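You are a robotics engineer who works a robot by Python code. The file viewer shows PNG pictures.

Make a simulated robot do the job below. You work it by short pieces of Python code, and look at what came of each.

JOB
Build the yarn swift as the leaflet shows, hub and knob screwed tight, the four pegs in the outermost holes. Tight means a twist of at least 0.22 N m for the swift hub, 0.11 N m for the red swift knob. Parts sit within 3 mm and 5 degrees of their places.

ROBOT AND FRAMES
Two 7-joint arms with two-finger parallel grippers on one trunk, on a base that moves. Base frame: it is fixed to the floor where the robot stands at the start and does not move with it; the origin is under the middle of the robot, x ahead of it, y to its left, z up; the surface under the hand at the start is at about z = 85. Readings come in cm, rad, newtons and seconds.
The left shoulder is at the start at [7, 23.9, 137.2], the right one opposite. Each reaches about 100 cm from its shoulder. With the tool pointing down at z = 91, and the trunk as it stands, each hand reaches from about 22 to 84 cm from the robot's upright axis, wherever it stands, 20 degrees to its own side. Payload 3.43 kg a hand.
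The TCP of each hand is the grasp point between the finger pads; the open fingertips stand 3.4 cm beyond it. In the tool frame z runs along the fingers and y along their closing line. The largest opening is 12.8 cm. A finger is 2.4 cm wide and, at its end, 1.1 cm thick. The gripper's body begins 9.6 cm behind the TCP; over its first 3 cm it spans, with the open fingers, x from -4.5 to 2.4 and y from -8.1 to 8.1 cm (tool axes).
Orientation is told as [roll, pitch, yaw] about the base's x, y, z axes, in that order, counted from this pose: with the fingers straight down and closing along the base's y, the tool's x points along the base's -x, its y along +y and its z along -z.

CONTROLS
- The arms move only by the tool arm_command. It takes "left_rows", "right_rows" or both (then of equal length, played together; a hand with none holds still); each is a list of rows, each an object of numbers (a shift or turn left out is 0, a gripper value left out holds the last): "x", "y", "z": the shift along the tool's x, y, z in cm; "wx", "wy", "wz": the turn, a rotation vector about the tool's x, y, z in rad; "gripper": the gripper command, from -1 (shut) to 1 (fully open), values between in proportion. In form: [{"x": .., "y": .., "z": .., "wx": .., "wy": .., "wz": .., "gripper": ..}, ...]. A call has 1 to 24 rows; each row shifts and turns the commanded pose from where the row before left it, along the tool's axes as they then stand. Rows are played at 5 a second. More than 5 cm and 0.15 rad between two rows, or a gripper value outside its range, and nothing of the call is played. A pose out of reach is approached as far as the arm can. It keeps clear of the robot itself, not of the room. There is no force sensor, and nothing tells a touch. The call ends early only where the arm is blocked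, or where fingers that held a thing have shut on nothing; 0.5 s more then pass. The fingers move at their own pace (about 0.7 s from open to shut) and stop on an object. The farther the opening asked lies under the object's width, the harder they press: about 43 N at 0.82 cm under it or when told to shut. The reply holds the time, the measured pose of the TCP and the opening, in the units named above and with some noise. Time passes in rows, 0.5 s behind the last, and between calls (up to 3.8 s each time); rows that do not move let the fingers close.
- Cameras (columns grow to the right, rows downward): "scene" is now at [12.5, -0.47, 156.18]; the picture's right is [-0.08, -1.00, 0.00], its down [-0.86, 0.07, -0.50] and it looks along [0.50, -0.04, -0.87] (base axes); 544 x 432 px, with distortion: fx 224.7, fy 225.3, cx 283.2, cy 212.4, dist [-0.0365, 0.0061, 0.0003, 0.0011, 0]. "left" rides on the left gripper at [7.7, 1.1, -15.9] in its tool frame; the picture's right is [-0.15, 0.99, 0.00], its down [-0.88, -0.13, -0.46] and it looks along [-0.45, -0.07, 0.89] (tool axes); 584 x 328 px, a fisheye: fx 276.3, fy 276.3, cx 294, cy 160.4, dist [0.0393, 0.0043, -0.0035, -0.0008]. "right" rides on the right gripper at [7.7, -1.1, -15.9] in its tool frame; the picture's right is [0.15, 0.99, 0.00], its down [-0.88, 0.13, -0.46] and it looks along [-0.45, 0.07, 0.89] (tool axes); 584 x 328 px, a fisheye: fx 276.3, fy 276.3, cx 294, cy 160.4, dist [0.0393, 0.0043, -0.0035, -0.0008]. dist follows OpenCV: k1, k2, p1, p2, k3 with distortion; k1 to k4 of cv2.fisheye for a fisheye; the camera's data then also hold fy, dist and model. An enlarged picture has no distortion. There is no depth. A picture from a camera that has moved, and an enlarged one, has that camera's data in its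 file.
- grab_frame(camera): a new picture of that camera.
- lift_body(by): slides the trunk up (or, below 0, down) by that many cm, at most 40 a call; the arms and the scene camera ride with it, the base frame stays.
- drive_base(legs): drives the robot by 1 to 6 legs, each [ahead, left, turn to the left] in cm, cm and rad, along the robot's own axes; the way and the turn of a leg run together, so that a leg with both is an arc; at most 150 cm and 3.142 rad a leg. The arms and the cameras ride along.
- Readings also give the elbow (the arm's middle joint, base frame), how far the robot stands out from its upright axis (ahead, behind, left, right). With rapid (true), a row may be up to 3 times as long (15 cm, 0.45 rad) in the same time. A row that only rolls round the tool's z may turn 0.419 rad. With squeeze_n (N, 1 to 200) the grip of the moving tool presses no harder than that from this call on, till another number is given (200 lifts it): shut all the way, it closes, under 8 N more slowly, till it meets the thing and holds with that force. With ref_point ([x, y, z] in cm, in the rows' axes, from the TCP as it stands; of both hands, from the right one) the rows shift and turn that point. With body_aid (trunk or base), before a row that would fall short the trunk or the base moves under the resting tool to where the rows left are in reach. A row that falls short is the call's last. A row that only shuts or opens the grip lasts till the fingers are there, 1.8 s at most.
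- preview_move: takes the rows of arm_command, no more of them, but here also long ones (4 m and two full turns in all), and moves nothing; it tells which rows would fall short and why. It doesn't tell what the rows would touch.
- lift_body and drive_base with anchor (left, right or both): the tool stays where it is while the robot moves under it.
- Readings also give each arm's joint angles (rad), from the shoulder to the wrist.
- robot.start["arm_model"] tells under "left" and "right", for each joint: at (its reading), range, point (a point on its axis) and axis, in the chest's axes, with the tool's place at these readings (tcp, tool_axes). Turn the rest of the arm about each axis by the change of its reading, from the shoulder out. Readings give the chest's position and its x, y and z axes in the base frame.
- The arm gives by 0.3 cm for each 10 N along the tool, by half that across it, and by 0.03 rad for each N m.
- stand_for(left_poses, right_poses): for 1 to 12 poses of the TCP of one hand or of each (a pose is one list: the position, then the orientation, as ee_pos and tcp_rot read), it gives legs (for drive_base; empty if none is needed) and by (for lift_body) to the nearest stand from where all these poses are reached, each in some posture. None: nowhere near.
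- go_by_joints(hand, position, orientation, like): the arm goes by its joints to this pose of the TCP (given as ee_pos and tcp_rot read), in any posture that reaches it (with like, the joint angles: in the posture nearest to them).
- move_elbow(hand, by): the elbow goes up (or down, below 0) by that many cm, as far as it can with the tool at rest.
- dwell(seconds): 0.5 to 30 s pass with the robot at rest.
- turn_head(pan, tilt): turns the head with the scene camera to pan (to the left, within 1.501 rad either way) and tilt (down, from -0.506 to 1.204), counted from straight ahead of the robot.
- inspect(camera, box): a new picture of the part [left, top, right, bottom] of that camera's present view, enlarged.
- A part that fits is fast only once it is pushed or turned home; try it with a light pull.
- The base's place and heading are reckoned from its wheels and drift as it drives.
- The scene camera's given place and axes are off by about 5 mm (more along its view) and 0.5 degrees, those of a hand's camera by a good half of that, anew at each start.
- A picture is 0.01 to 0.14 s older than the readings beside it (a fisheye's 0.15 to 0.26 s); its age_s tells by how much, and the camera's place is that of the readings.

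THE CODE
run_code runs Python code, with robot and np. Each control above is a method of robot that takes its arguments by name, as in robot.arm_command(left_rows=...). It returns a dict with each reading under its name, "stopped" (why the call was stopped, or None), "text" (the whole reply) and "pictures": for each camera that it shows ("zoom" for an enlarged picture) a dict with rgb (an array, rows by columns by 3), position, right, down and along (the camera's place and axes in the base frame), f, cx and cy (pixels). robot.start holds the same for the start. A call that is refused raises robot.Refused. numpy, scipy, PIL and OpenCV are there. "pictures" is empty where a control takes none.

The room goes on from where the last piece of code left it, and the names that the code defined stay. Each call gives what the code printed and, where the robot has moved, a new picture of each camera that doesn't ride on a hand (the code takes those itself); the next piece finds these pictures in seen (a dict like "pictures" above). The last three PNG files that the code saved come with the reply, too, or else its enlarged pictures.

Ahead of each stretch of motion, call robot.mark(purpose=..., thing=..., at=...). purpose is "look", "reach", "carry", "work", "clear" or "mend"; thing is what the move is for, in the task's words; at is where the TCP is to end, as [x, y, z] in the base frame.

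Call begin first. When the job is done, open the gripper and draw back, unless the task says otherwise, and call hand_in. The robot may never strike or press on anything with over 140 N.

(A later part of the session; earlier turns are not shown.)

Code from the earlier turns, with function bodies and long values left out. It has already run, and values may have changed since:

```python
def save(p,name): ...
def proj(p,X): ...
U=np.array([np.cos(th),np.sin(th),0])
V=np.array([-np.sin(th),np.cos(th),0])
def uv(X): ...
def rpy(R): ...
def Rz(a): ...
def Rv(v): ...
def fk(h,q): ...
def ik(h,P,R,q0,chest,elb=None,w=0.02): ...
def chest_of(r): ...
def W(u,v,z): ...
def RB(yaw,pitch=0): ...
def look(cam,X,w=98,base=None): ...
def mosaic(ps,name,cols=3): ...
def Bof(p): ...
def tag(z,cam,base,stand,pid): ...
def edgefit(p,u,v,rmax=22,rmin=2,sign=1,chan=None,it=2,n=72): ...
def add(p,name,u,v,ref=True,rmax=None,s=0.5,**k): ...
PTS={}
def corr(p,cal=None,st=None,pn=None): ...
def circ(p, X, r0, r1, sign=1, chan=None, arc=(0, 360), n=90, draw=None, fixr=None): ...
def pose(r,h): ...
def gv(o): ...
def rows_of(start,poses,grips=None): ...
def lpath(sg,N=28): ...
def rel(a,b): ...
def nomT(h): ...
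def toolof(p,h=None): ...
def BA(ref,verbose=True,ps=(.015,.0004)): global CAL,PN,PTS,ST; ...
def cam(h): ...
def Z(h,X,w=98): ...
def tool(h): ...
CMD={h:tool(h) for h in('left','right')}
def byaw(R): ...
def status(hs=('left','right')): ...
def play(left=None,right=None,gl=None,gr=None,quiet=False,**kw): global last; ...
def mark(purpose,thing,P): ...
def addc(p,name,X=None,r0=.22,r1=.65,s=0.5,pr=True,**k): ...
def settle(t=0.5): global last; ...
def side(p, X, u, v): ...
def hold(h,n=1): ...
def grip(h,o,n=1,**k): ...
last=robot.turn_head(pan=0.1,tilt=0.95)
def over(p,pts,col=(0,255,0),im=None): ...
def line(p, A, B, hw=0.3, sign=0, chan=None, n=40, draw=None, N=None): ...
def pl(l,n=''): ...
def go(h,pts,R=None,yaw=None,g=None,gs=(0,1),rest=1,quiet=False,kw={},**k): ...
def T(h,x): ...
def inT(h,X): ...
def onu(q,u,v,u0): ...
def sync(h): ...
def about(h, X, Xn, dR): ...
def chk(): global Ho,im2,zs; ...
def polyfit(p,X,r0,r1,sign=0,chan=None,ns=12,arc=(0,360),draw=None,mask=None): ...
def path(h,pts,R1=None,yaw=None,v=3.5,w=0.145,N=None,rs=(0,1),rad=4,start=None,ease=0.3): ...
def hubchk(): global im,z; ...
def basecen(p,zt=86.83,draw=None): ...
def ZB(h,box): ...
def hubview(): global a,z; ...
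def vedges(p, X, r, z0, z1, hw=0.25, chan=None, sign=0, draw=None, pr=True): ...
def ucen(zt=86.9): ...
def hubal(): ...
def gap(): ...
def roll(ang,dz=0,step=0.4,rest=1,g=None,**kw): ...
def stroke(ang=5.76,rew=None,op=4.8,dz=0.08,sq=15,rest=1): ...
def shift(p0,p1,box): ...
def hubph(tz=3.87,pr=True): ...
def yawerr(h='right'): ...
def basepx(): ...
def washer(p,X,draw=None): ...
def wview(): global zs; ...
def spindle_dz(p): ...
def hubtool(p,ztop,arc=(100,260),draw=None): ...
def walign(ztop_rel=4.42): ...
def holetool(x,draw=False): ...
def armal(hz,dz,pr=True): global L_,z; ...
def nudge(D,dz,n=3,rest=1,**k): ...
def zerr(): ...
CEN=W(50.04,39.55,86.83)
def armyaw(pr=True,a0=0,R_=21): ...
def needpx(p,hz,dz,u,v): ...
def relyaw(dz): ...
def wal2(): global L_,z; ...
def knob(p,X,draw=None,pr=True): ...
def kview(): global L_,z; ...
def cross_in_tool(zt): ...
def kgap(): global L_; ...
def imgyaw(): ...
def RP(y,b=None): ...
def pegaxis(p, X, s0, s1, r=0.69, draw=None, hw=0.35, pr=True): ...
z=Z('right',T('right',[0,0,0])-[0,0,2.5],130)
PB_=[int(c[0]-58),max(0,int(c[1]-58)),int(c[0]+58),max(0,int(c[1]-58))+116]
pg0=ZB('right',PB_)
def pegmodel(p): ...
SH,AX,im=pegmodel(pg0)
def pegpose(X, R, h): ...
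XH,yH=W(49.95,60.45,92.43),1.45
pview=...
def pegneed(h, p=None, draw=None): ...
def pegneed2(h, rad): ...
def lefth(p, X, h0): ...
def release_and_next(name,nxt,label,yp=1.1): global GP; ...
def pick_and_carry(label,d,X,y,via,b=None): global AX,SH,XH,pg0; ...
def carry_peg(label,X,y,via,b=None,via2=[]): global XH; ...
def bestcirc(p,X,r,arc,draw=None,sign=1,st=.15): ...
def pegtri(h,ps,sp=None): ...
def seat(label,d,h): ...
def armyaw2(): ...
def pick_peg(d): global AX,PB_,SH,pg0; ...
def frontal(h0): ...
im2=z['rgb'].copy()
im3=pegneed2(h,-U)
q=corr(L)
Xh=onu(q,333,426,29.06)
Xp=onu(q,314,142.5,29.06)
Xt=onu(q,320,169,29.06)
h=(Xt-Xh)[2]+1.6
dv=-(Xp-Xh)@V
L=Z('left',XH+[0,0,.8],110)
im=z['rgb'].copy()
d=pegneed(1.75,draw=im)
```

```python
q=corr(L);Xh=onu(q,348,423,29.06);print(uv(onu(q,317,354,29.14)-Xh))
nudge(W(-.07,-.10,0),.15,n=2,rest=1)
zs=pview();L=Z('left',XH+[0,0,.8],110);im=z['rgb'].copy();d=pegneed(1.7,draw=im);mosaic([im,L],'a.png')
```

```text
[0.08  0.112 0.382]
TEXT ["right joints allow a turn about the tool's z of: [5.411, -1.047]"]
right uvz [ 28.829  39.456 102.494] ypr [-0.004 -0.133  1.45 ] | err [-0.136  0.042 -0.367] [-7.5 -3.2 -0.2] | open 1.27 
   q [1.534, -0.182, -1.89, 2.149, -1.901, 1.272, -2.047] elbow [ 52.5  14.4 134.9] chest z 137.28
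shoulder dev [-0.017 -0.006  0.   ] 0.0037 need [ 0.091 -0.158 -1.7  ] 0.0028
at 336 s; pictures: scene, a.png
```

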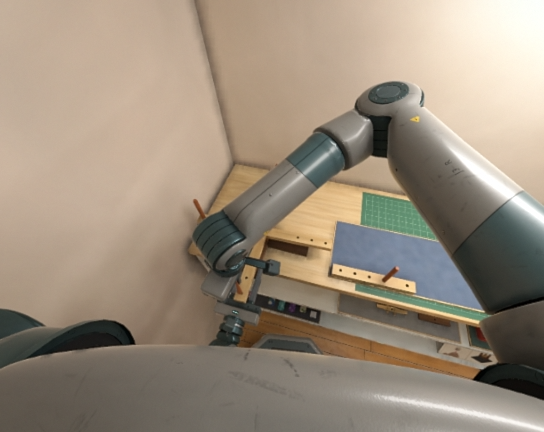

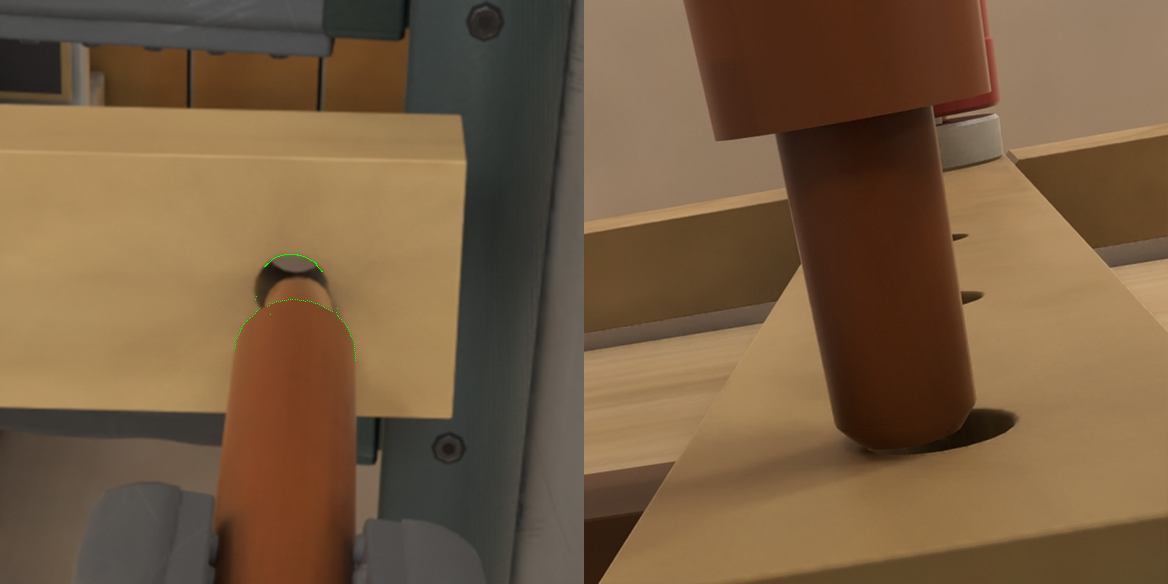

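```python
nudge(W(.05,-.19,0),-.03,n=1,rest=1)
zs=pview();L=Z('left',XH+[0,0,.8],110);im=z['rgb'].copy();d=pegneed(1.72,draw=im);mosaic([im,L],'b.png');print(last['time_s'])
if np.linalg.norm(d)<.085:
    P,R=CMD['right'];D=d*.7;mark('work','third peg',P-[0,0,1.7])
    play(right=[(P+D-[0,0,x],R) for x in(.1,.3,.55)])
    mosaic([Z('right',T('right',SH+AX*1.5),70),Z('left',XH+[0,0,.8],110)],'a.png')
```

```text
TEXT ["right joints allow a turn about the tool's z of: [5.411, -1.047]"]
right uvz [ 28.75   39.295 102.628] ypr [-0.004 -0.134  1.451] | err [-0.265  0.071 -0.262] [-6.  -3.5  0.2] | open 1.27 
   q [1.534, -0.178, -1.89, 2.154, -1.902, 1.272, -2.046] elbow [ 52.5  14.7 134.9] chest z 137.28
shoulder dev [-0.002 -0.001  0.   ] 0.0036 need [ 0.046 -0.024 -1.72 ] 0.0043
340.6
TEXT ["right joints allow a turn about the tool's z of: [5.411, -1.047]"]
right uvz [ 28.866  39.288 102.232] ypr [-0.003 -0.134  1.451] | err [-0.181  0.081 -0.109] [-6.7 -1.8  0.3] | open 1.27 
   q [1.529, -0.175, -1.899, 2.15, -1.911, 1.269, -2.049] elbow [ 52.4  14.2 134.5] chest z 137.28
at 346 s; pictures: scene, b.png, a.png
```

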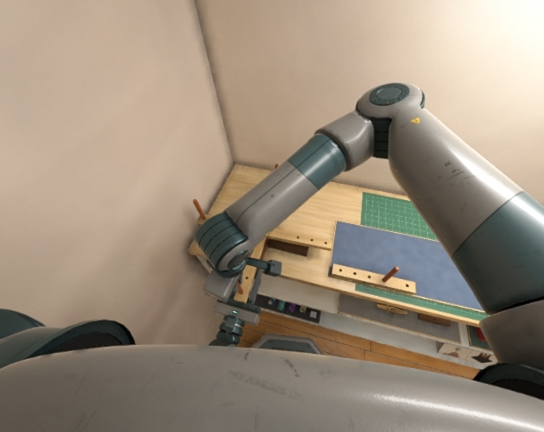

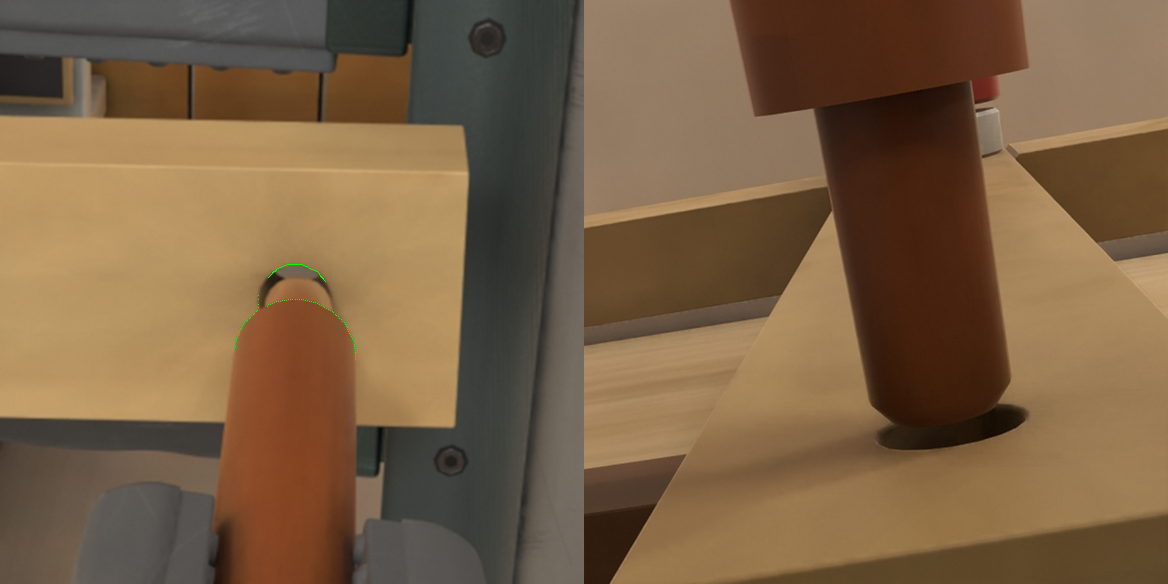

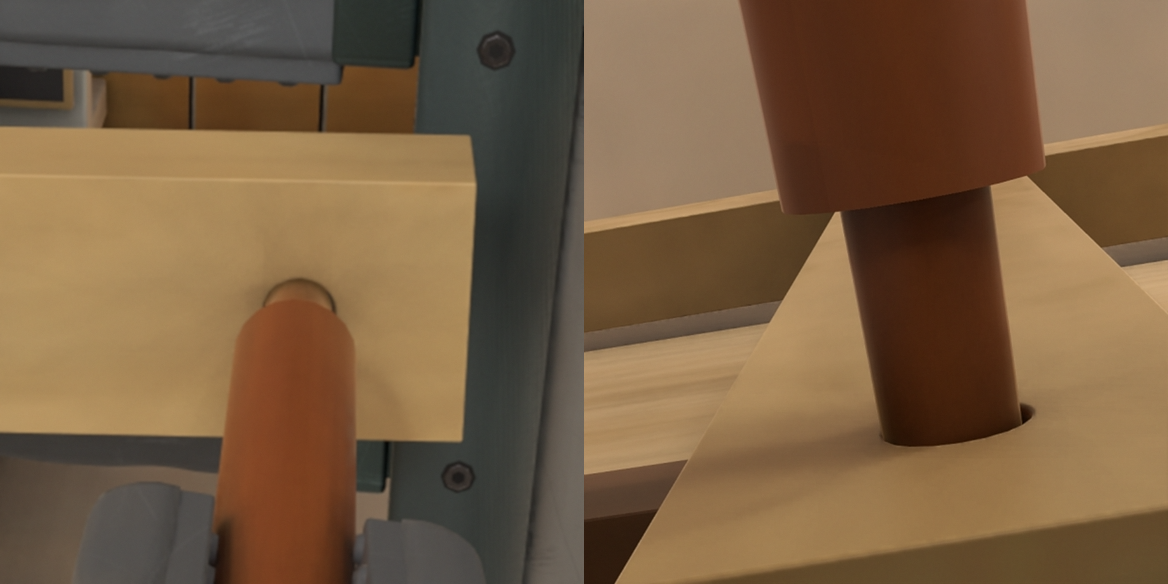

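```python
P,R=CMD['right']
play(right=[(P-[0,0,x],R) for x in(.4,.8,1.15,1.3,1.3)])
mosaic([Z('right',T('right',SH+AX*1.5),70),Z('left',XH+[0,0,.8],110),cam('left')],'a.png')
```

```text
TEXT ["right joints allow a turn about the tool's z of: [5.411, -1.047]"]
right uvz [ 28.85   39.277 100.791] ypr [-0.005 -0.134  1.452] | err [-0.197  0.07  -0.25 ] [-6.8 -4.1  1.4] | open 1.27 
   q [1.506, -0.178, -1.927, 2.138, -1.943, 1.26, -2.046] elbow [ 52.5  14.5 133.5] chest z 137.28
at 353 s; pictures: scene, a.png
```

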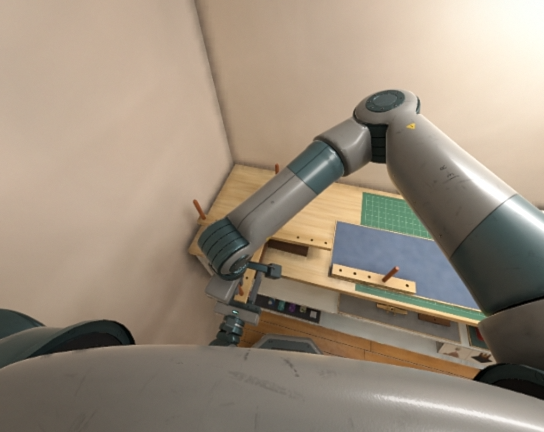

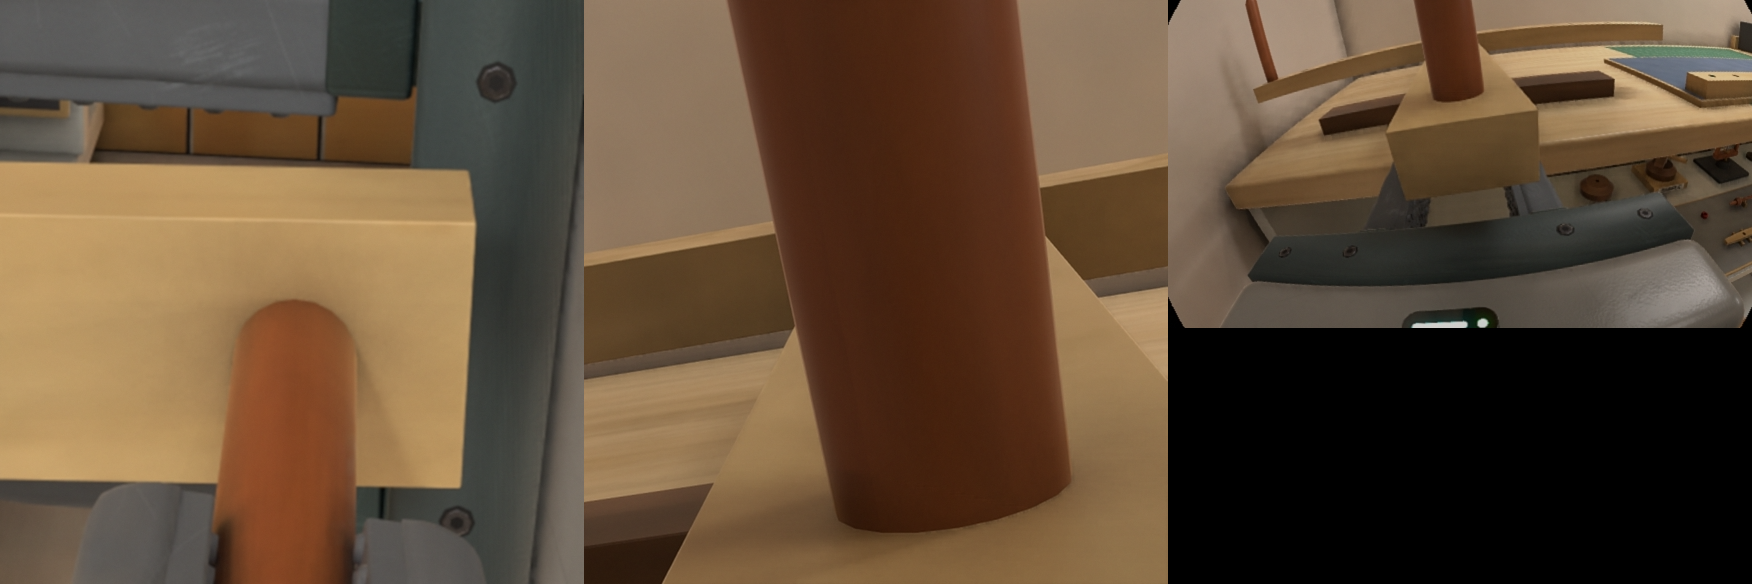

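```python
BETA=0.10;P,R=CMD['right'];GP=PTS['p1']+W(.05,.1,-1.3)
st=(P+[0,0,.12],R)
p=path('right',[P+[0,0,9],W(44,22,109),GP+[0,0,11]+U*1.5,GP+[0,0,5.6]],RP(1.0),v=4.9,rad=3.2,ease=.4,rs=(.15,.85),start=st)
t=robot.preview_move(right_rows=rows_of(CMD['right'],p[:23]+[(GP,RP(1.0))]))['text'];print(len(p),t);assert t.startswith('every')
mark('clear','third peg',P+[0,0,7]);play(right=[st,st],gr=[None,3.0],quiet=True)
mark('reach','fourth peg',GP);play(right=p+p[-1:])
z=Z('right',PTS['p1'],98);im=z['rgb'].copy();f=bestcirc(z,PTS['p1'],.445,(0,360),im,sign=0);d=f[0]-tool('right')[0];print(uv(d),f[2]);d[2]=0
def armyaw2():
    o={}
    for n,dv in(('back',U*16.5),('front',-U*12),('left',V*16.5),('right',-V*16.5),('right21',-V*21)):
        c=np.r_[CEN[:2],92.43]+Rz(AY[0])@dv;p=Z('scene',c,60);f=bestcirc(p,c,.424,(0,360),st=.3);o[n]=f[0];print(n,uv(f[0]),f[2])
    e=uv(o['back']-o['front']);AY[0]=np.arctan2(e[1],e[0]);print('yaw',AY[0],'t',last['time_s']);return o
AY=[0.02];o=armyaw2()
mosaic([im,Z('scene',CEN+[0,0,8],160)],'a.png')
```

```text
17 every row is in reach
TEXT ["right joints allow a turn about the tool's z of: [5.411, -1.047]"]
TEXT ["right joints allow a turn about the tool's z of: [5.585, -0.524]"]
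right uvz [ 44.539  -1.27  101.905] ypr [-0.004 -0.1    0.998] | err [-0.089 -0.055  0.03 ] [-1.9 -3.6 -2. ] | open 2.99 
   q [1.606, 1.08, -2.073, 2.484, -2.011, 1.197, -2.512] elbow [ 41.  -35.  136.8] chest z 137.25
[ 0.038  0.046 -4.331] 0.004
back [66.504 39.748 92.43 ] 0.0034
front [38.071 39.162 92.43 ] 0.002
left [49.663 55.903 92.43 ] 0.0034
right [50.44  22.945 92.43 ] 0.0033
right21 [50.534 18.454 92.43 ] 0.0027
yaw 0.020599005807812706 t 362.2
at 367 s; pictures: scene, a.png
```

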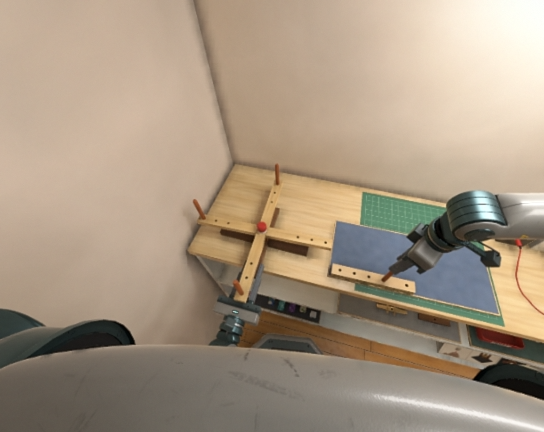

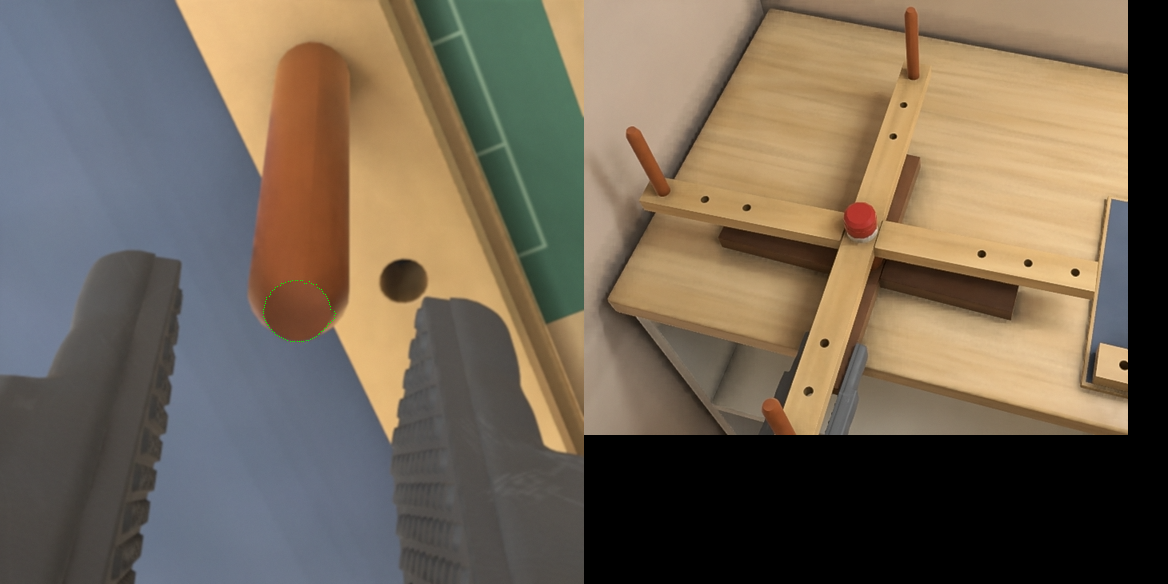

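```python
pick_peg(d)
y_prev=AY[0];o=armyaw2();lead=float(np.clip((AY[0]-y_prev)*21,-.2,.2))
zs=carry_peg('fourth peg',o['right21']+W(lead+.05,.05,0),1.0,W(1.5,1.5,11))
```

```text
TEXT ["right joints allow a turn about the tool's z of: [5.76, -0.698]"]
TEXT ["right joints allow a turn about the tool's z of: [5.76, -0.698]"]
shoulder [44.617 -1.438 87.6  ] 0.0038 top [44.623 -1.389 97.56 ] 0.0036 tcp [44.587 -1.415 96.282]
[ 0.869 -0.014  8.639]
back [66.487 39.709 92.43 ] 0.0033
front [38.044 39.161 92.43 ] 0.002
left [49.676 55.881 92.43 ] 0.0033
right [50.426 22.927 92.43 ] 0.0033
right21 [50.51  18.437 92.43 ] 0.002
yaw 0.019260983053859215 t 373.1
16 every row is in reach
[array([44.7, -1.2, 88.3]), array([44.9, -0.9, 89.9]), array([45.6, -0.3, 93.6]), array([46.5,  1.9, 96.9]), array([47.5,  6.1, 97.4]), array([48.5, 10.2, 97.6]), array([49.5, 14.3, 97.9]), array([50.4, 17.9, 97.5])]
TEXT ["right joints allow a turn about the tool's z of: [5.585, -0.698]"]
right uvz [ 50.403  18.606 104.263] ypr [-0.003 -0.1    0.999] | err [-0.119  0.11   0.05 ] [-1.8 -2.8 -1.6] | open 1.28 
   q [1.616, 0.524, -1.92, 2.194, -1.815, 1.222, -2.276] elbow [ 53.9 -14.9 137.7] chest z 137.07
at 383 s; pictures: scene, a.png
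```

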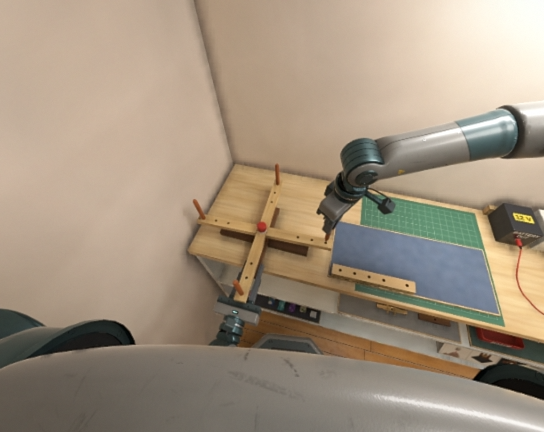

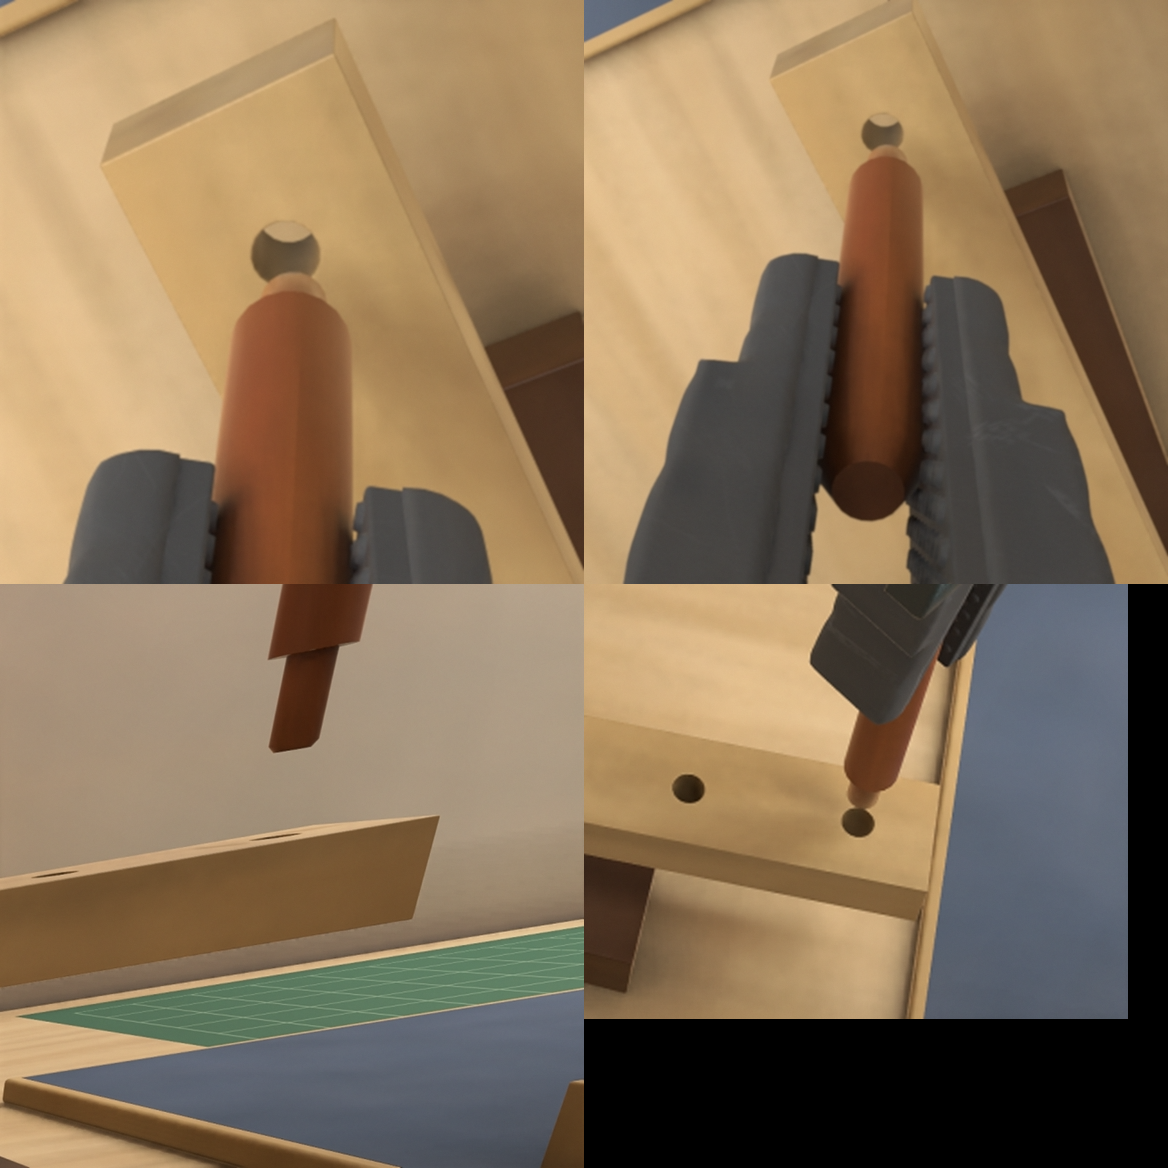

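```python
e=side(zs[2],XH,313.5,650-584)-side(zs[2],XH,276,837-584);h=e[1];print(e)
d=needpx(zs[0],SH,h,285.5,254.5);pegneed2(h,-V)
n=XH-corr(zs[2])['position'];n[2]=0;n/=np.linalg.norm(n);print('left lateral predicted',-d@np.cross(n,[0,0,1]))
nudge(d*.7,h-1.85,n=3,rest=2)
zs=pview();im2=pegneed2(1.8,-V);d,ims=pegtri(1.8,[(zs[0],4),(zs[3],1)],sp=100);mosaic(ims+[zs[2],im2],'a.png',2)
```

```text
[-0.025  3.126]
need(px) [ 0.106 -0.082 -3.126]
edges: need [ 0.115 -0.094  0.   ] width 3.184 [0.118 0.07 ]
left lateral predicted -0.006269137317888687
TEXT ["right joints allow a turn about the tool's z of: [5.585, -0.698]"]
right uvz [ 50.412  18.497 102.752] ypr [-0.002 -0.1    0.998] | err [-0.184  0.058 -0.184] [-1.1 -1.3 -2.3] | open 1.28 
   q [1.592, 0.524, -1.932, 2.182, -1.845, 1.213, -2.278] elbow [ 54.1 -14.9 136.8] chest z 137.07
edges: need [0.025 0.028 0.   ] width 3.196 [-0.004 -0.051]
right dev [-0.016 -0.001  0.   ] 0.0034 need [ 0.003 -0.003 -1.8  ] 0.006 slope [-0.168 -0.32 ]
scene dev [0.037 0.009 0.   ] 0.0048 need [ 0.054 -0.013 -1.8  ] 0.0047 slope [-0.555  0.073]
tri [-0.005 -0.021 -1.728]
at 393 s; pictures: scene, a.png
```

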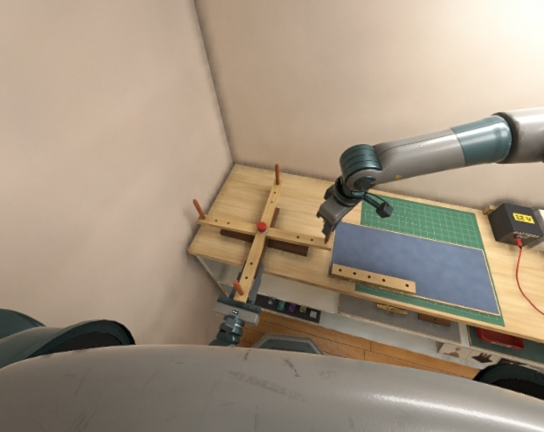

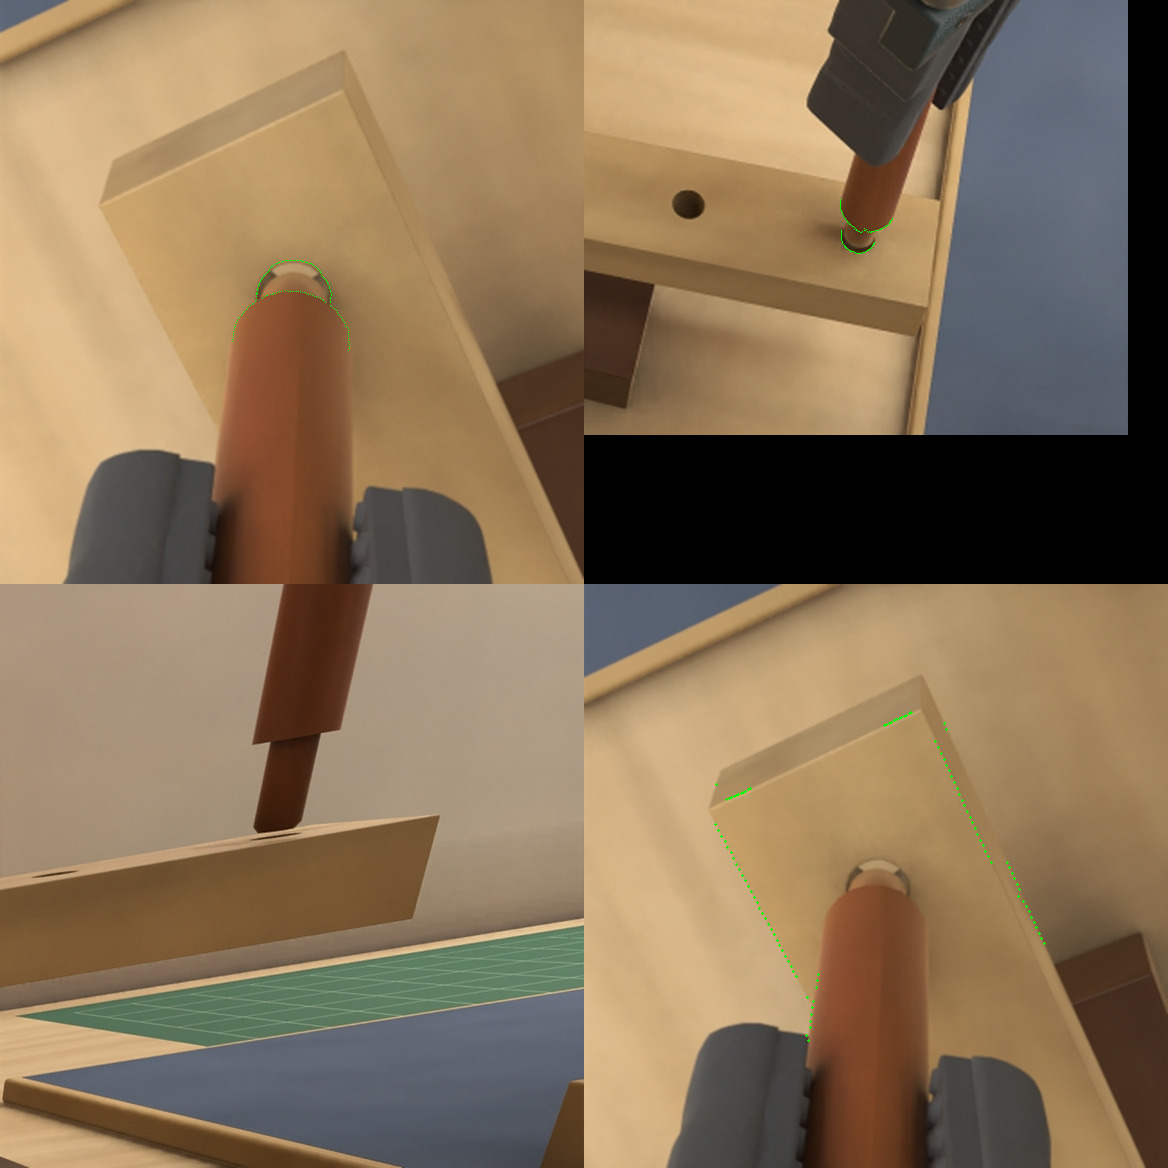

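```python
def baseyaw(show=True):
    p=Z('scene',CEN,95);im=p['rgb'].copy();c=np.r_[CEN[:2],86.83];pts=[]
    for a,b in((-15,-7),(6,15)):
        l=line(p,c+W(-2,a,-2),c+W(-2,b,-2),hw=.45,sign=1,draw=im);pl(l,'foot');pts+=[l[0],l[1]]
        pl(line(p,c+W(-2,a,0),c+W(-2,b,0),hw=.4,sign=-1,draw=im),'top')
    A=np.array([uv(x) for x in pts]);k=np.polyfit(A[:,1],A[:,0],1)[0];print('base yaw',-k)
    if show: save({'rgb':im},'b.png')
    return -k
by=baseyaw()
def lowyaw():
    o=[bestcirc(Z('scene',c,60),c,.424,(0,360),st=.3)[0] for c in [np.r_[CEN[:2],92.43]+Rz(AY[0])@V*s for s in(-16.5,16.5)]]
    e=uv(o[1]-o[0]);y=np.arctan2(-e[0],e[1]);print('lower arm yaw',y);return y
ly=lowyaw()
```

```text
foot [47.744 24.55  84.83 ] [47.946 32.55  84.83 ] ang 1.5454 (0.0021, 40)
top [47.744 24.55  86.83 ] [48.006 32.55  86.83 ] ang 1.5380 (0.0097, 40)
foot [48.279 45.55  84.83 ] [48.481 54.55  84.83 ] ang 1.5483 (0.006, 40)
top [47.68 45.55 86.83] [47.814 54.55  86.83 ] ang 1.5558 (0.0367, 40)
base yaw -0.024743436563889346
lower arm yaw 0.02317460172871051
at 399 s; pictures: b.png
```

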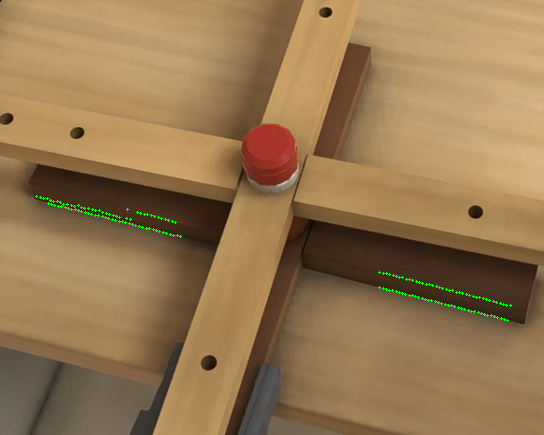

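```python
P,R=CMD['right'];D=W(0,-.01,0);mark('work','fourth peg',P+W(-.88,0,-1.8))
pp=[(P+D-[0,0,x],R) for x in(.1,.3,.6,1.0,1.4,1.7)]
pp+=[(P+D+W(-.88*s,0,-1.8),R) for s in(.08,.25,.5,.75,.92,1,1)]
play(right=pp)
AY[0]=-0.019;XH=np.r_[CEN[:2],92.43]+Rz(AY[0])@V*-21
zs=pview();mosaic(zs,'a.png',2);lowyaw()
```

```text
TEXT ["right joints allow a turn about the tool's z of: [5.585, -1.047]"]
right uvz [ 49.41   18.37  100.991] ypr [-0.001 -0.101  0.999] | err [-0.306 -0.058 -0.146] [ 0.1 -1.  -1.5] | open 1.28 
   q [1.569, 0.517, -1.962, 2.194, -1.894, 1.194, -2.244] elbow [ 53.8 -14.6 135.9] chest z 137.1
lower arm yaw -0.02014238770063534
at 406 s; pictures: scene, a.png
```

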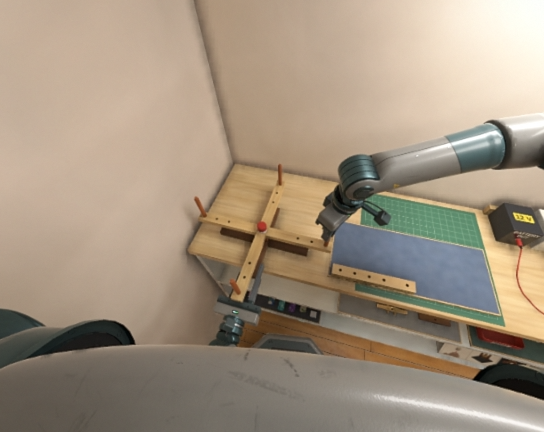

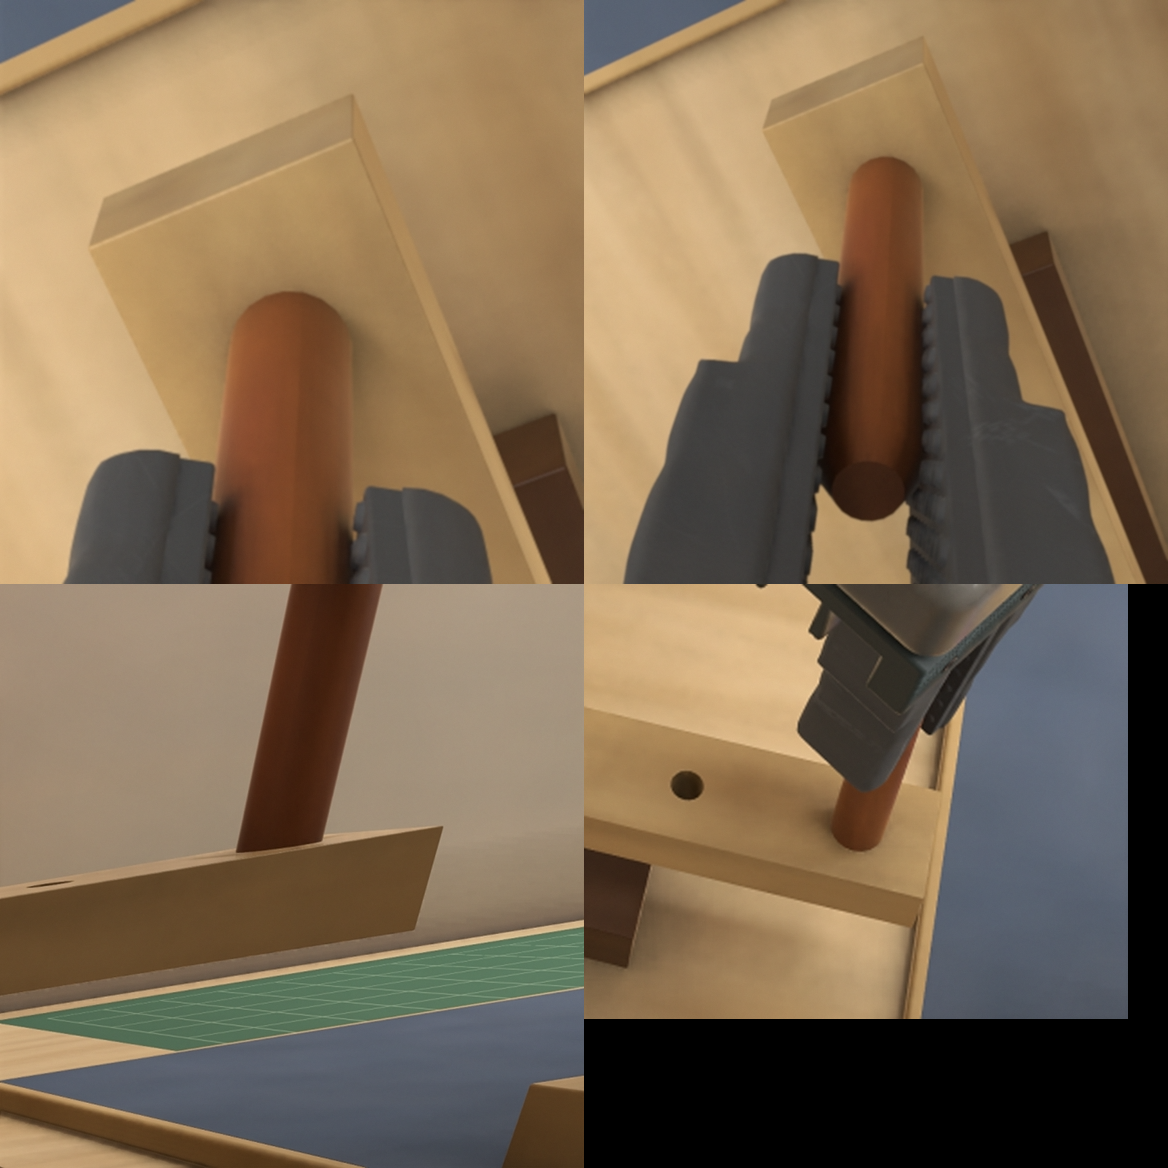

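```python
P,R=CMD['right'];PL,RLc=CMD['left']
st=(P+[0,0,.06],R)
rp=path('right',[P+[0,0,10],W(49,2,114)],v=3.5,rad=3,start=st)
lp=path('left',[PL-U*9,PL-U*15-[0,0,3]],N=len(rp),rad=3)
t=robot.preview_move(left_rows=rows_of(CMD['left'],lp),right_rows=rows_of(CMD['right'],rp))['text'];print(t)
print(uv(ik('left',*lp[-1],np.array(last['left_joint angles']),chest_of(last))[2][3]));assert t.startswith('every')
mark('clear','yarn swift',rp[-1][0])
play(left=[CMD['left']]*4+lp,right=[st]*4+rp,gl=[7.0]+[None]*(3+len(lp)),gr=[3.6]+[None]*(3+len(rp)))
mosaic([Z('scene',CEN+[0,0,4],190),cam('left'),cam('right')],'a.png')
```

```text
every row is in reach
[-24.875  48.939 107.095]
TEXT ["left joints allow a turn about the tool's z of: [2.793, -0.873]", "right joints allow a turn about the tool's z of: [5.585, -0.349]"]
left uvz [22.141 39.631 83.63 ] ypr [ 0.01   1.535 -3.133] | err [ 0.041  0.172 -0.007] [-1.3 -3.7 -0.8] | open 6.95 
   q [-0.834, 0.274, -0.421, 1.784, 0.508, 0.723, 2.613] elbow [-24.1  50.8 107.2] chest z 137.15
right uvz [ 48.769   2.101 113.897] ypr [-0.007 -0.098  0.999] | err [-0.231  0.101 -0.103] [-5.6 -4.4 -2. ] | open 3.58 
   q [1.855, 1.004, -1.908, 2.419, -1.6, 1.316, -2.59] elbow [ 42.8 -32.8 143.6] chest z 137.15
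at 414 s; pictures: scene, a.png
```

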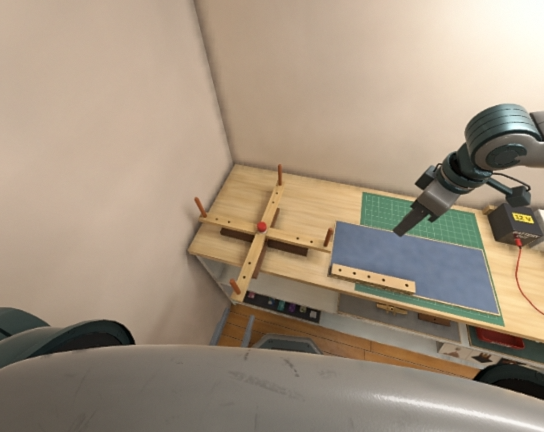

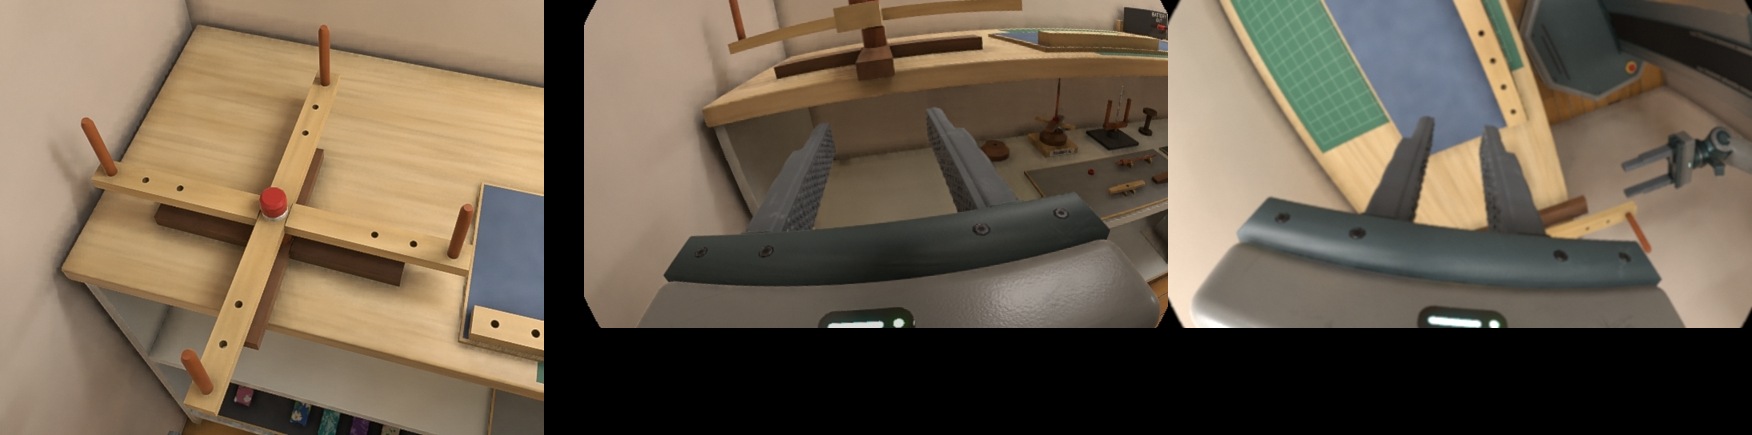

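```python
baseyaw(False);y=lowyaw();ims=[]
for k,n in enumerate(('back','left','front','right')):
    X=np.r_[CEN[:2],92.4]+Rz(y+k*np.pi/2)@U*21;p=Z('scene',X+[0,0,5],55);im=p['rgb'].copy()
    nn=X-corr(p)['position'];yd=np.degrees(np.arctan2(nn[1],nn[0]))+180
    s=bestcirc(p,X,.685,(yd-88,yd+88),im,st=.25);t=bestcirc(p,s[0]+[0,0,9.96],.445,(0,360),im,sign=0,st=.25)
    print(n,'foot',uv(s[0]),s[2],'radius',np.linalg.norm((s[0]-CEN)[:2]).round(2),'top-foot',uv(t[0]-s[0]),t[2]);ims.append(im)
mosaic(ims,'a.png',2)
mosaic([ZB('left',[240,0,340,40]),ZB('left',[130,0,460,30]),Z('scene',CEN+[0,0,5],45)],'b.png')
```

```text
foot [47.714 24.55  84.83 ] [47.928 32.55  84.83 ] ang 1.5440 (0.0022, 40)
top [47.757 24.55  86.83 ] [48.036 32.55  86.83 ] ang 1.5359 (0.022, 40)
foot [48.286 45.55  84.83 ] [48.491 54.55  84.83 ] ang 1.5481 (0.0065, 40)
top [47.674 45.55  86.83 ] [47.808 54.55  86.83 ] ang 1.5559 (0.0276, 40)
base yaw -0.026133783920647923
lower arm yaw -0.019759354742477146
back foot [70.991 38.822 92.4  ] 0.0027 radius 20.96 top-foot [0.017 0.013 9.96 ] 0.0048
left foot [50.496 60.383 92.4  ] 0.0035 radius 20.84 top-foot [0.025 0.036 9.96 ] 0.0047
front foot [29.033 39.926 92.4  ] 0.0033 radius 21.01 top-foot [0.014 0.021 9.96 ] 0.0074
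right foot [49.597 18.4   92.4  ] 0.0033 radius 21.15 top-foot [0.023 0.004 9.96 ] 0.0034
at 414 s; pictures: a.png, b.png
```

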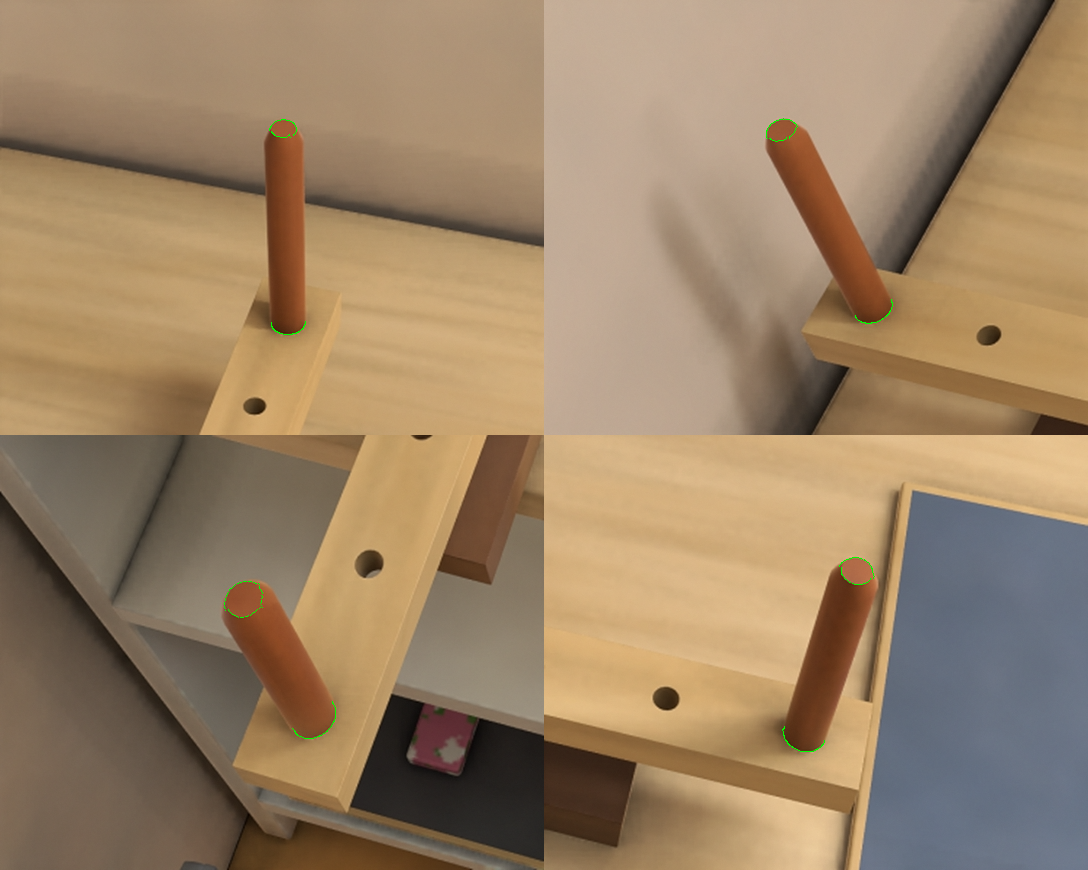

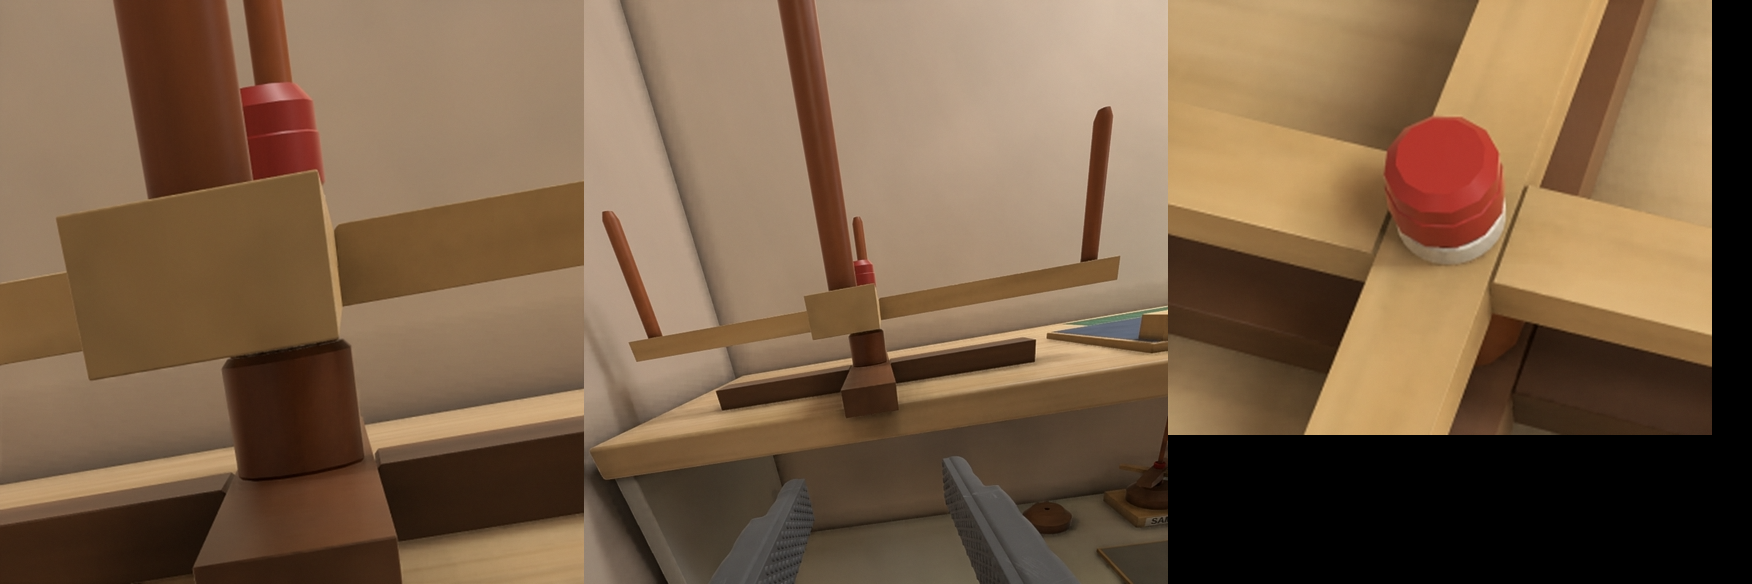

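Request:
hand_in()

```text
Handed in.
```

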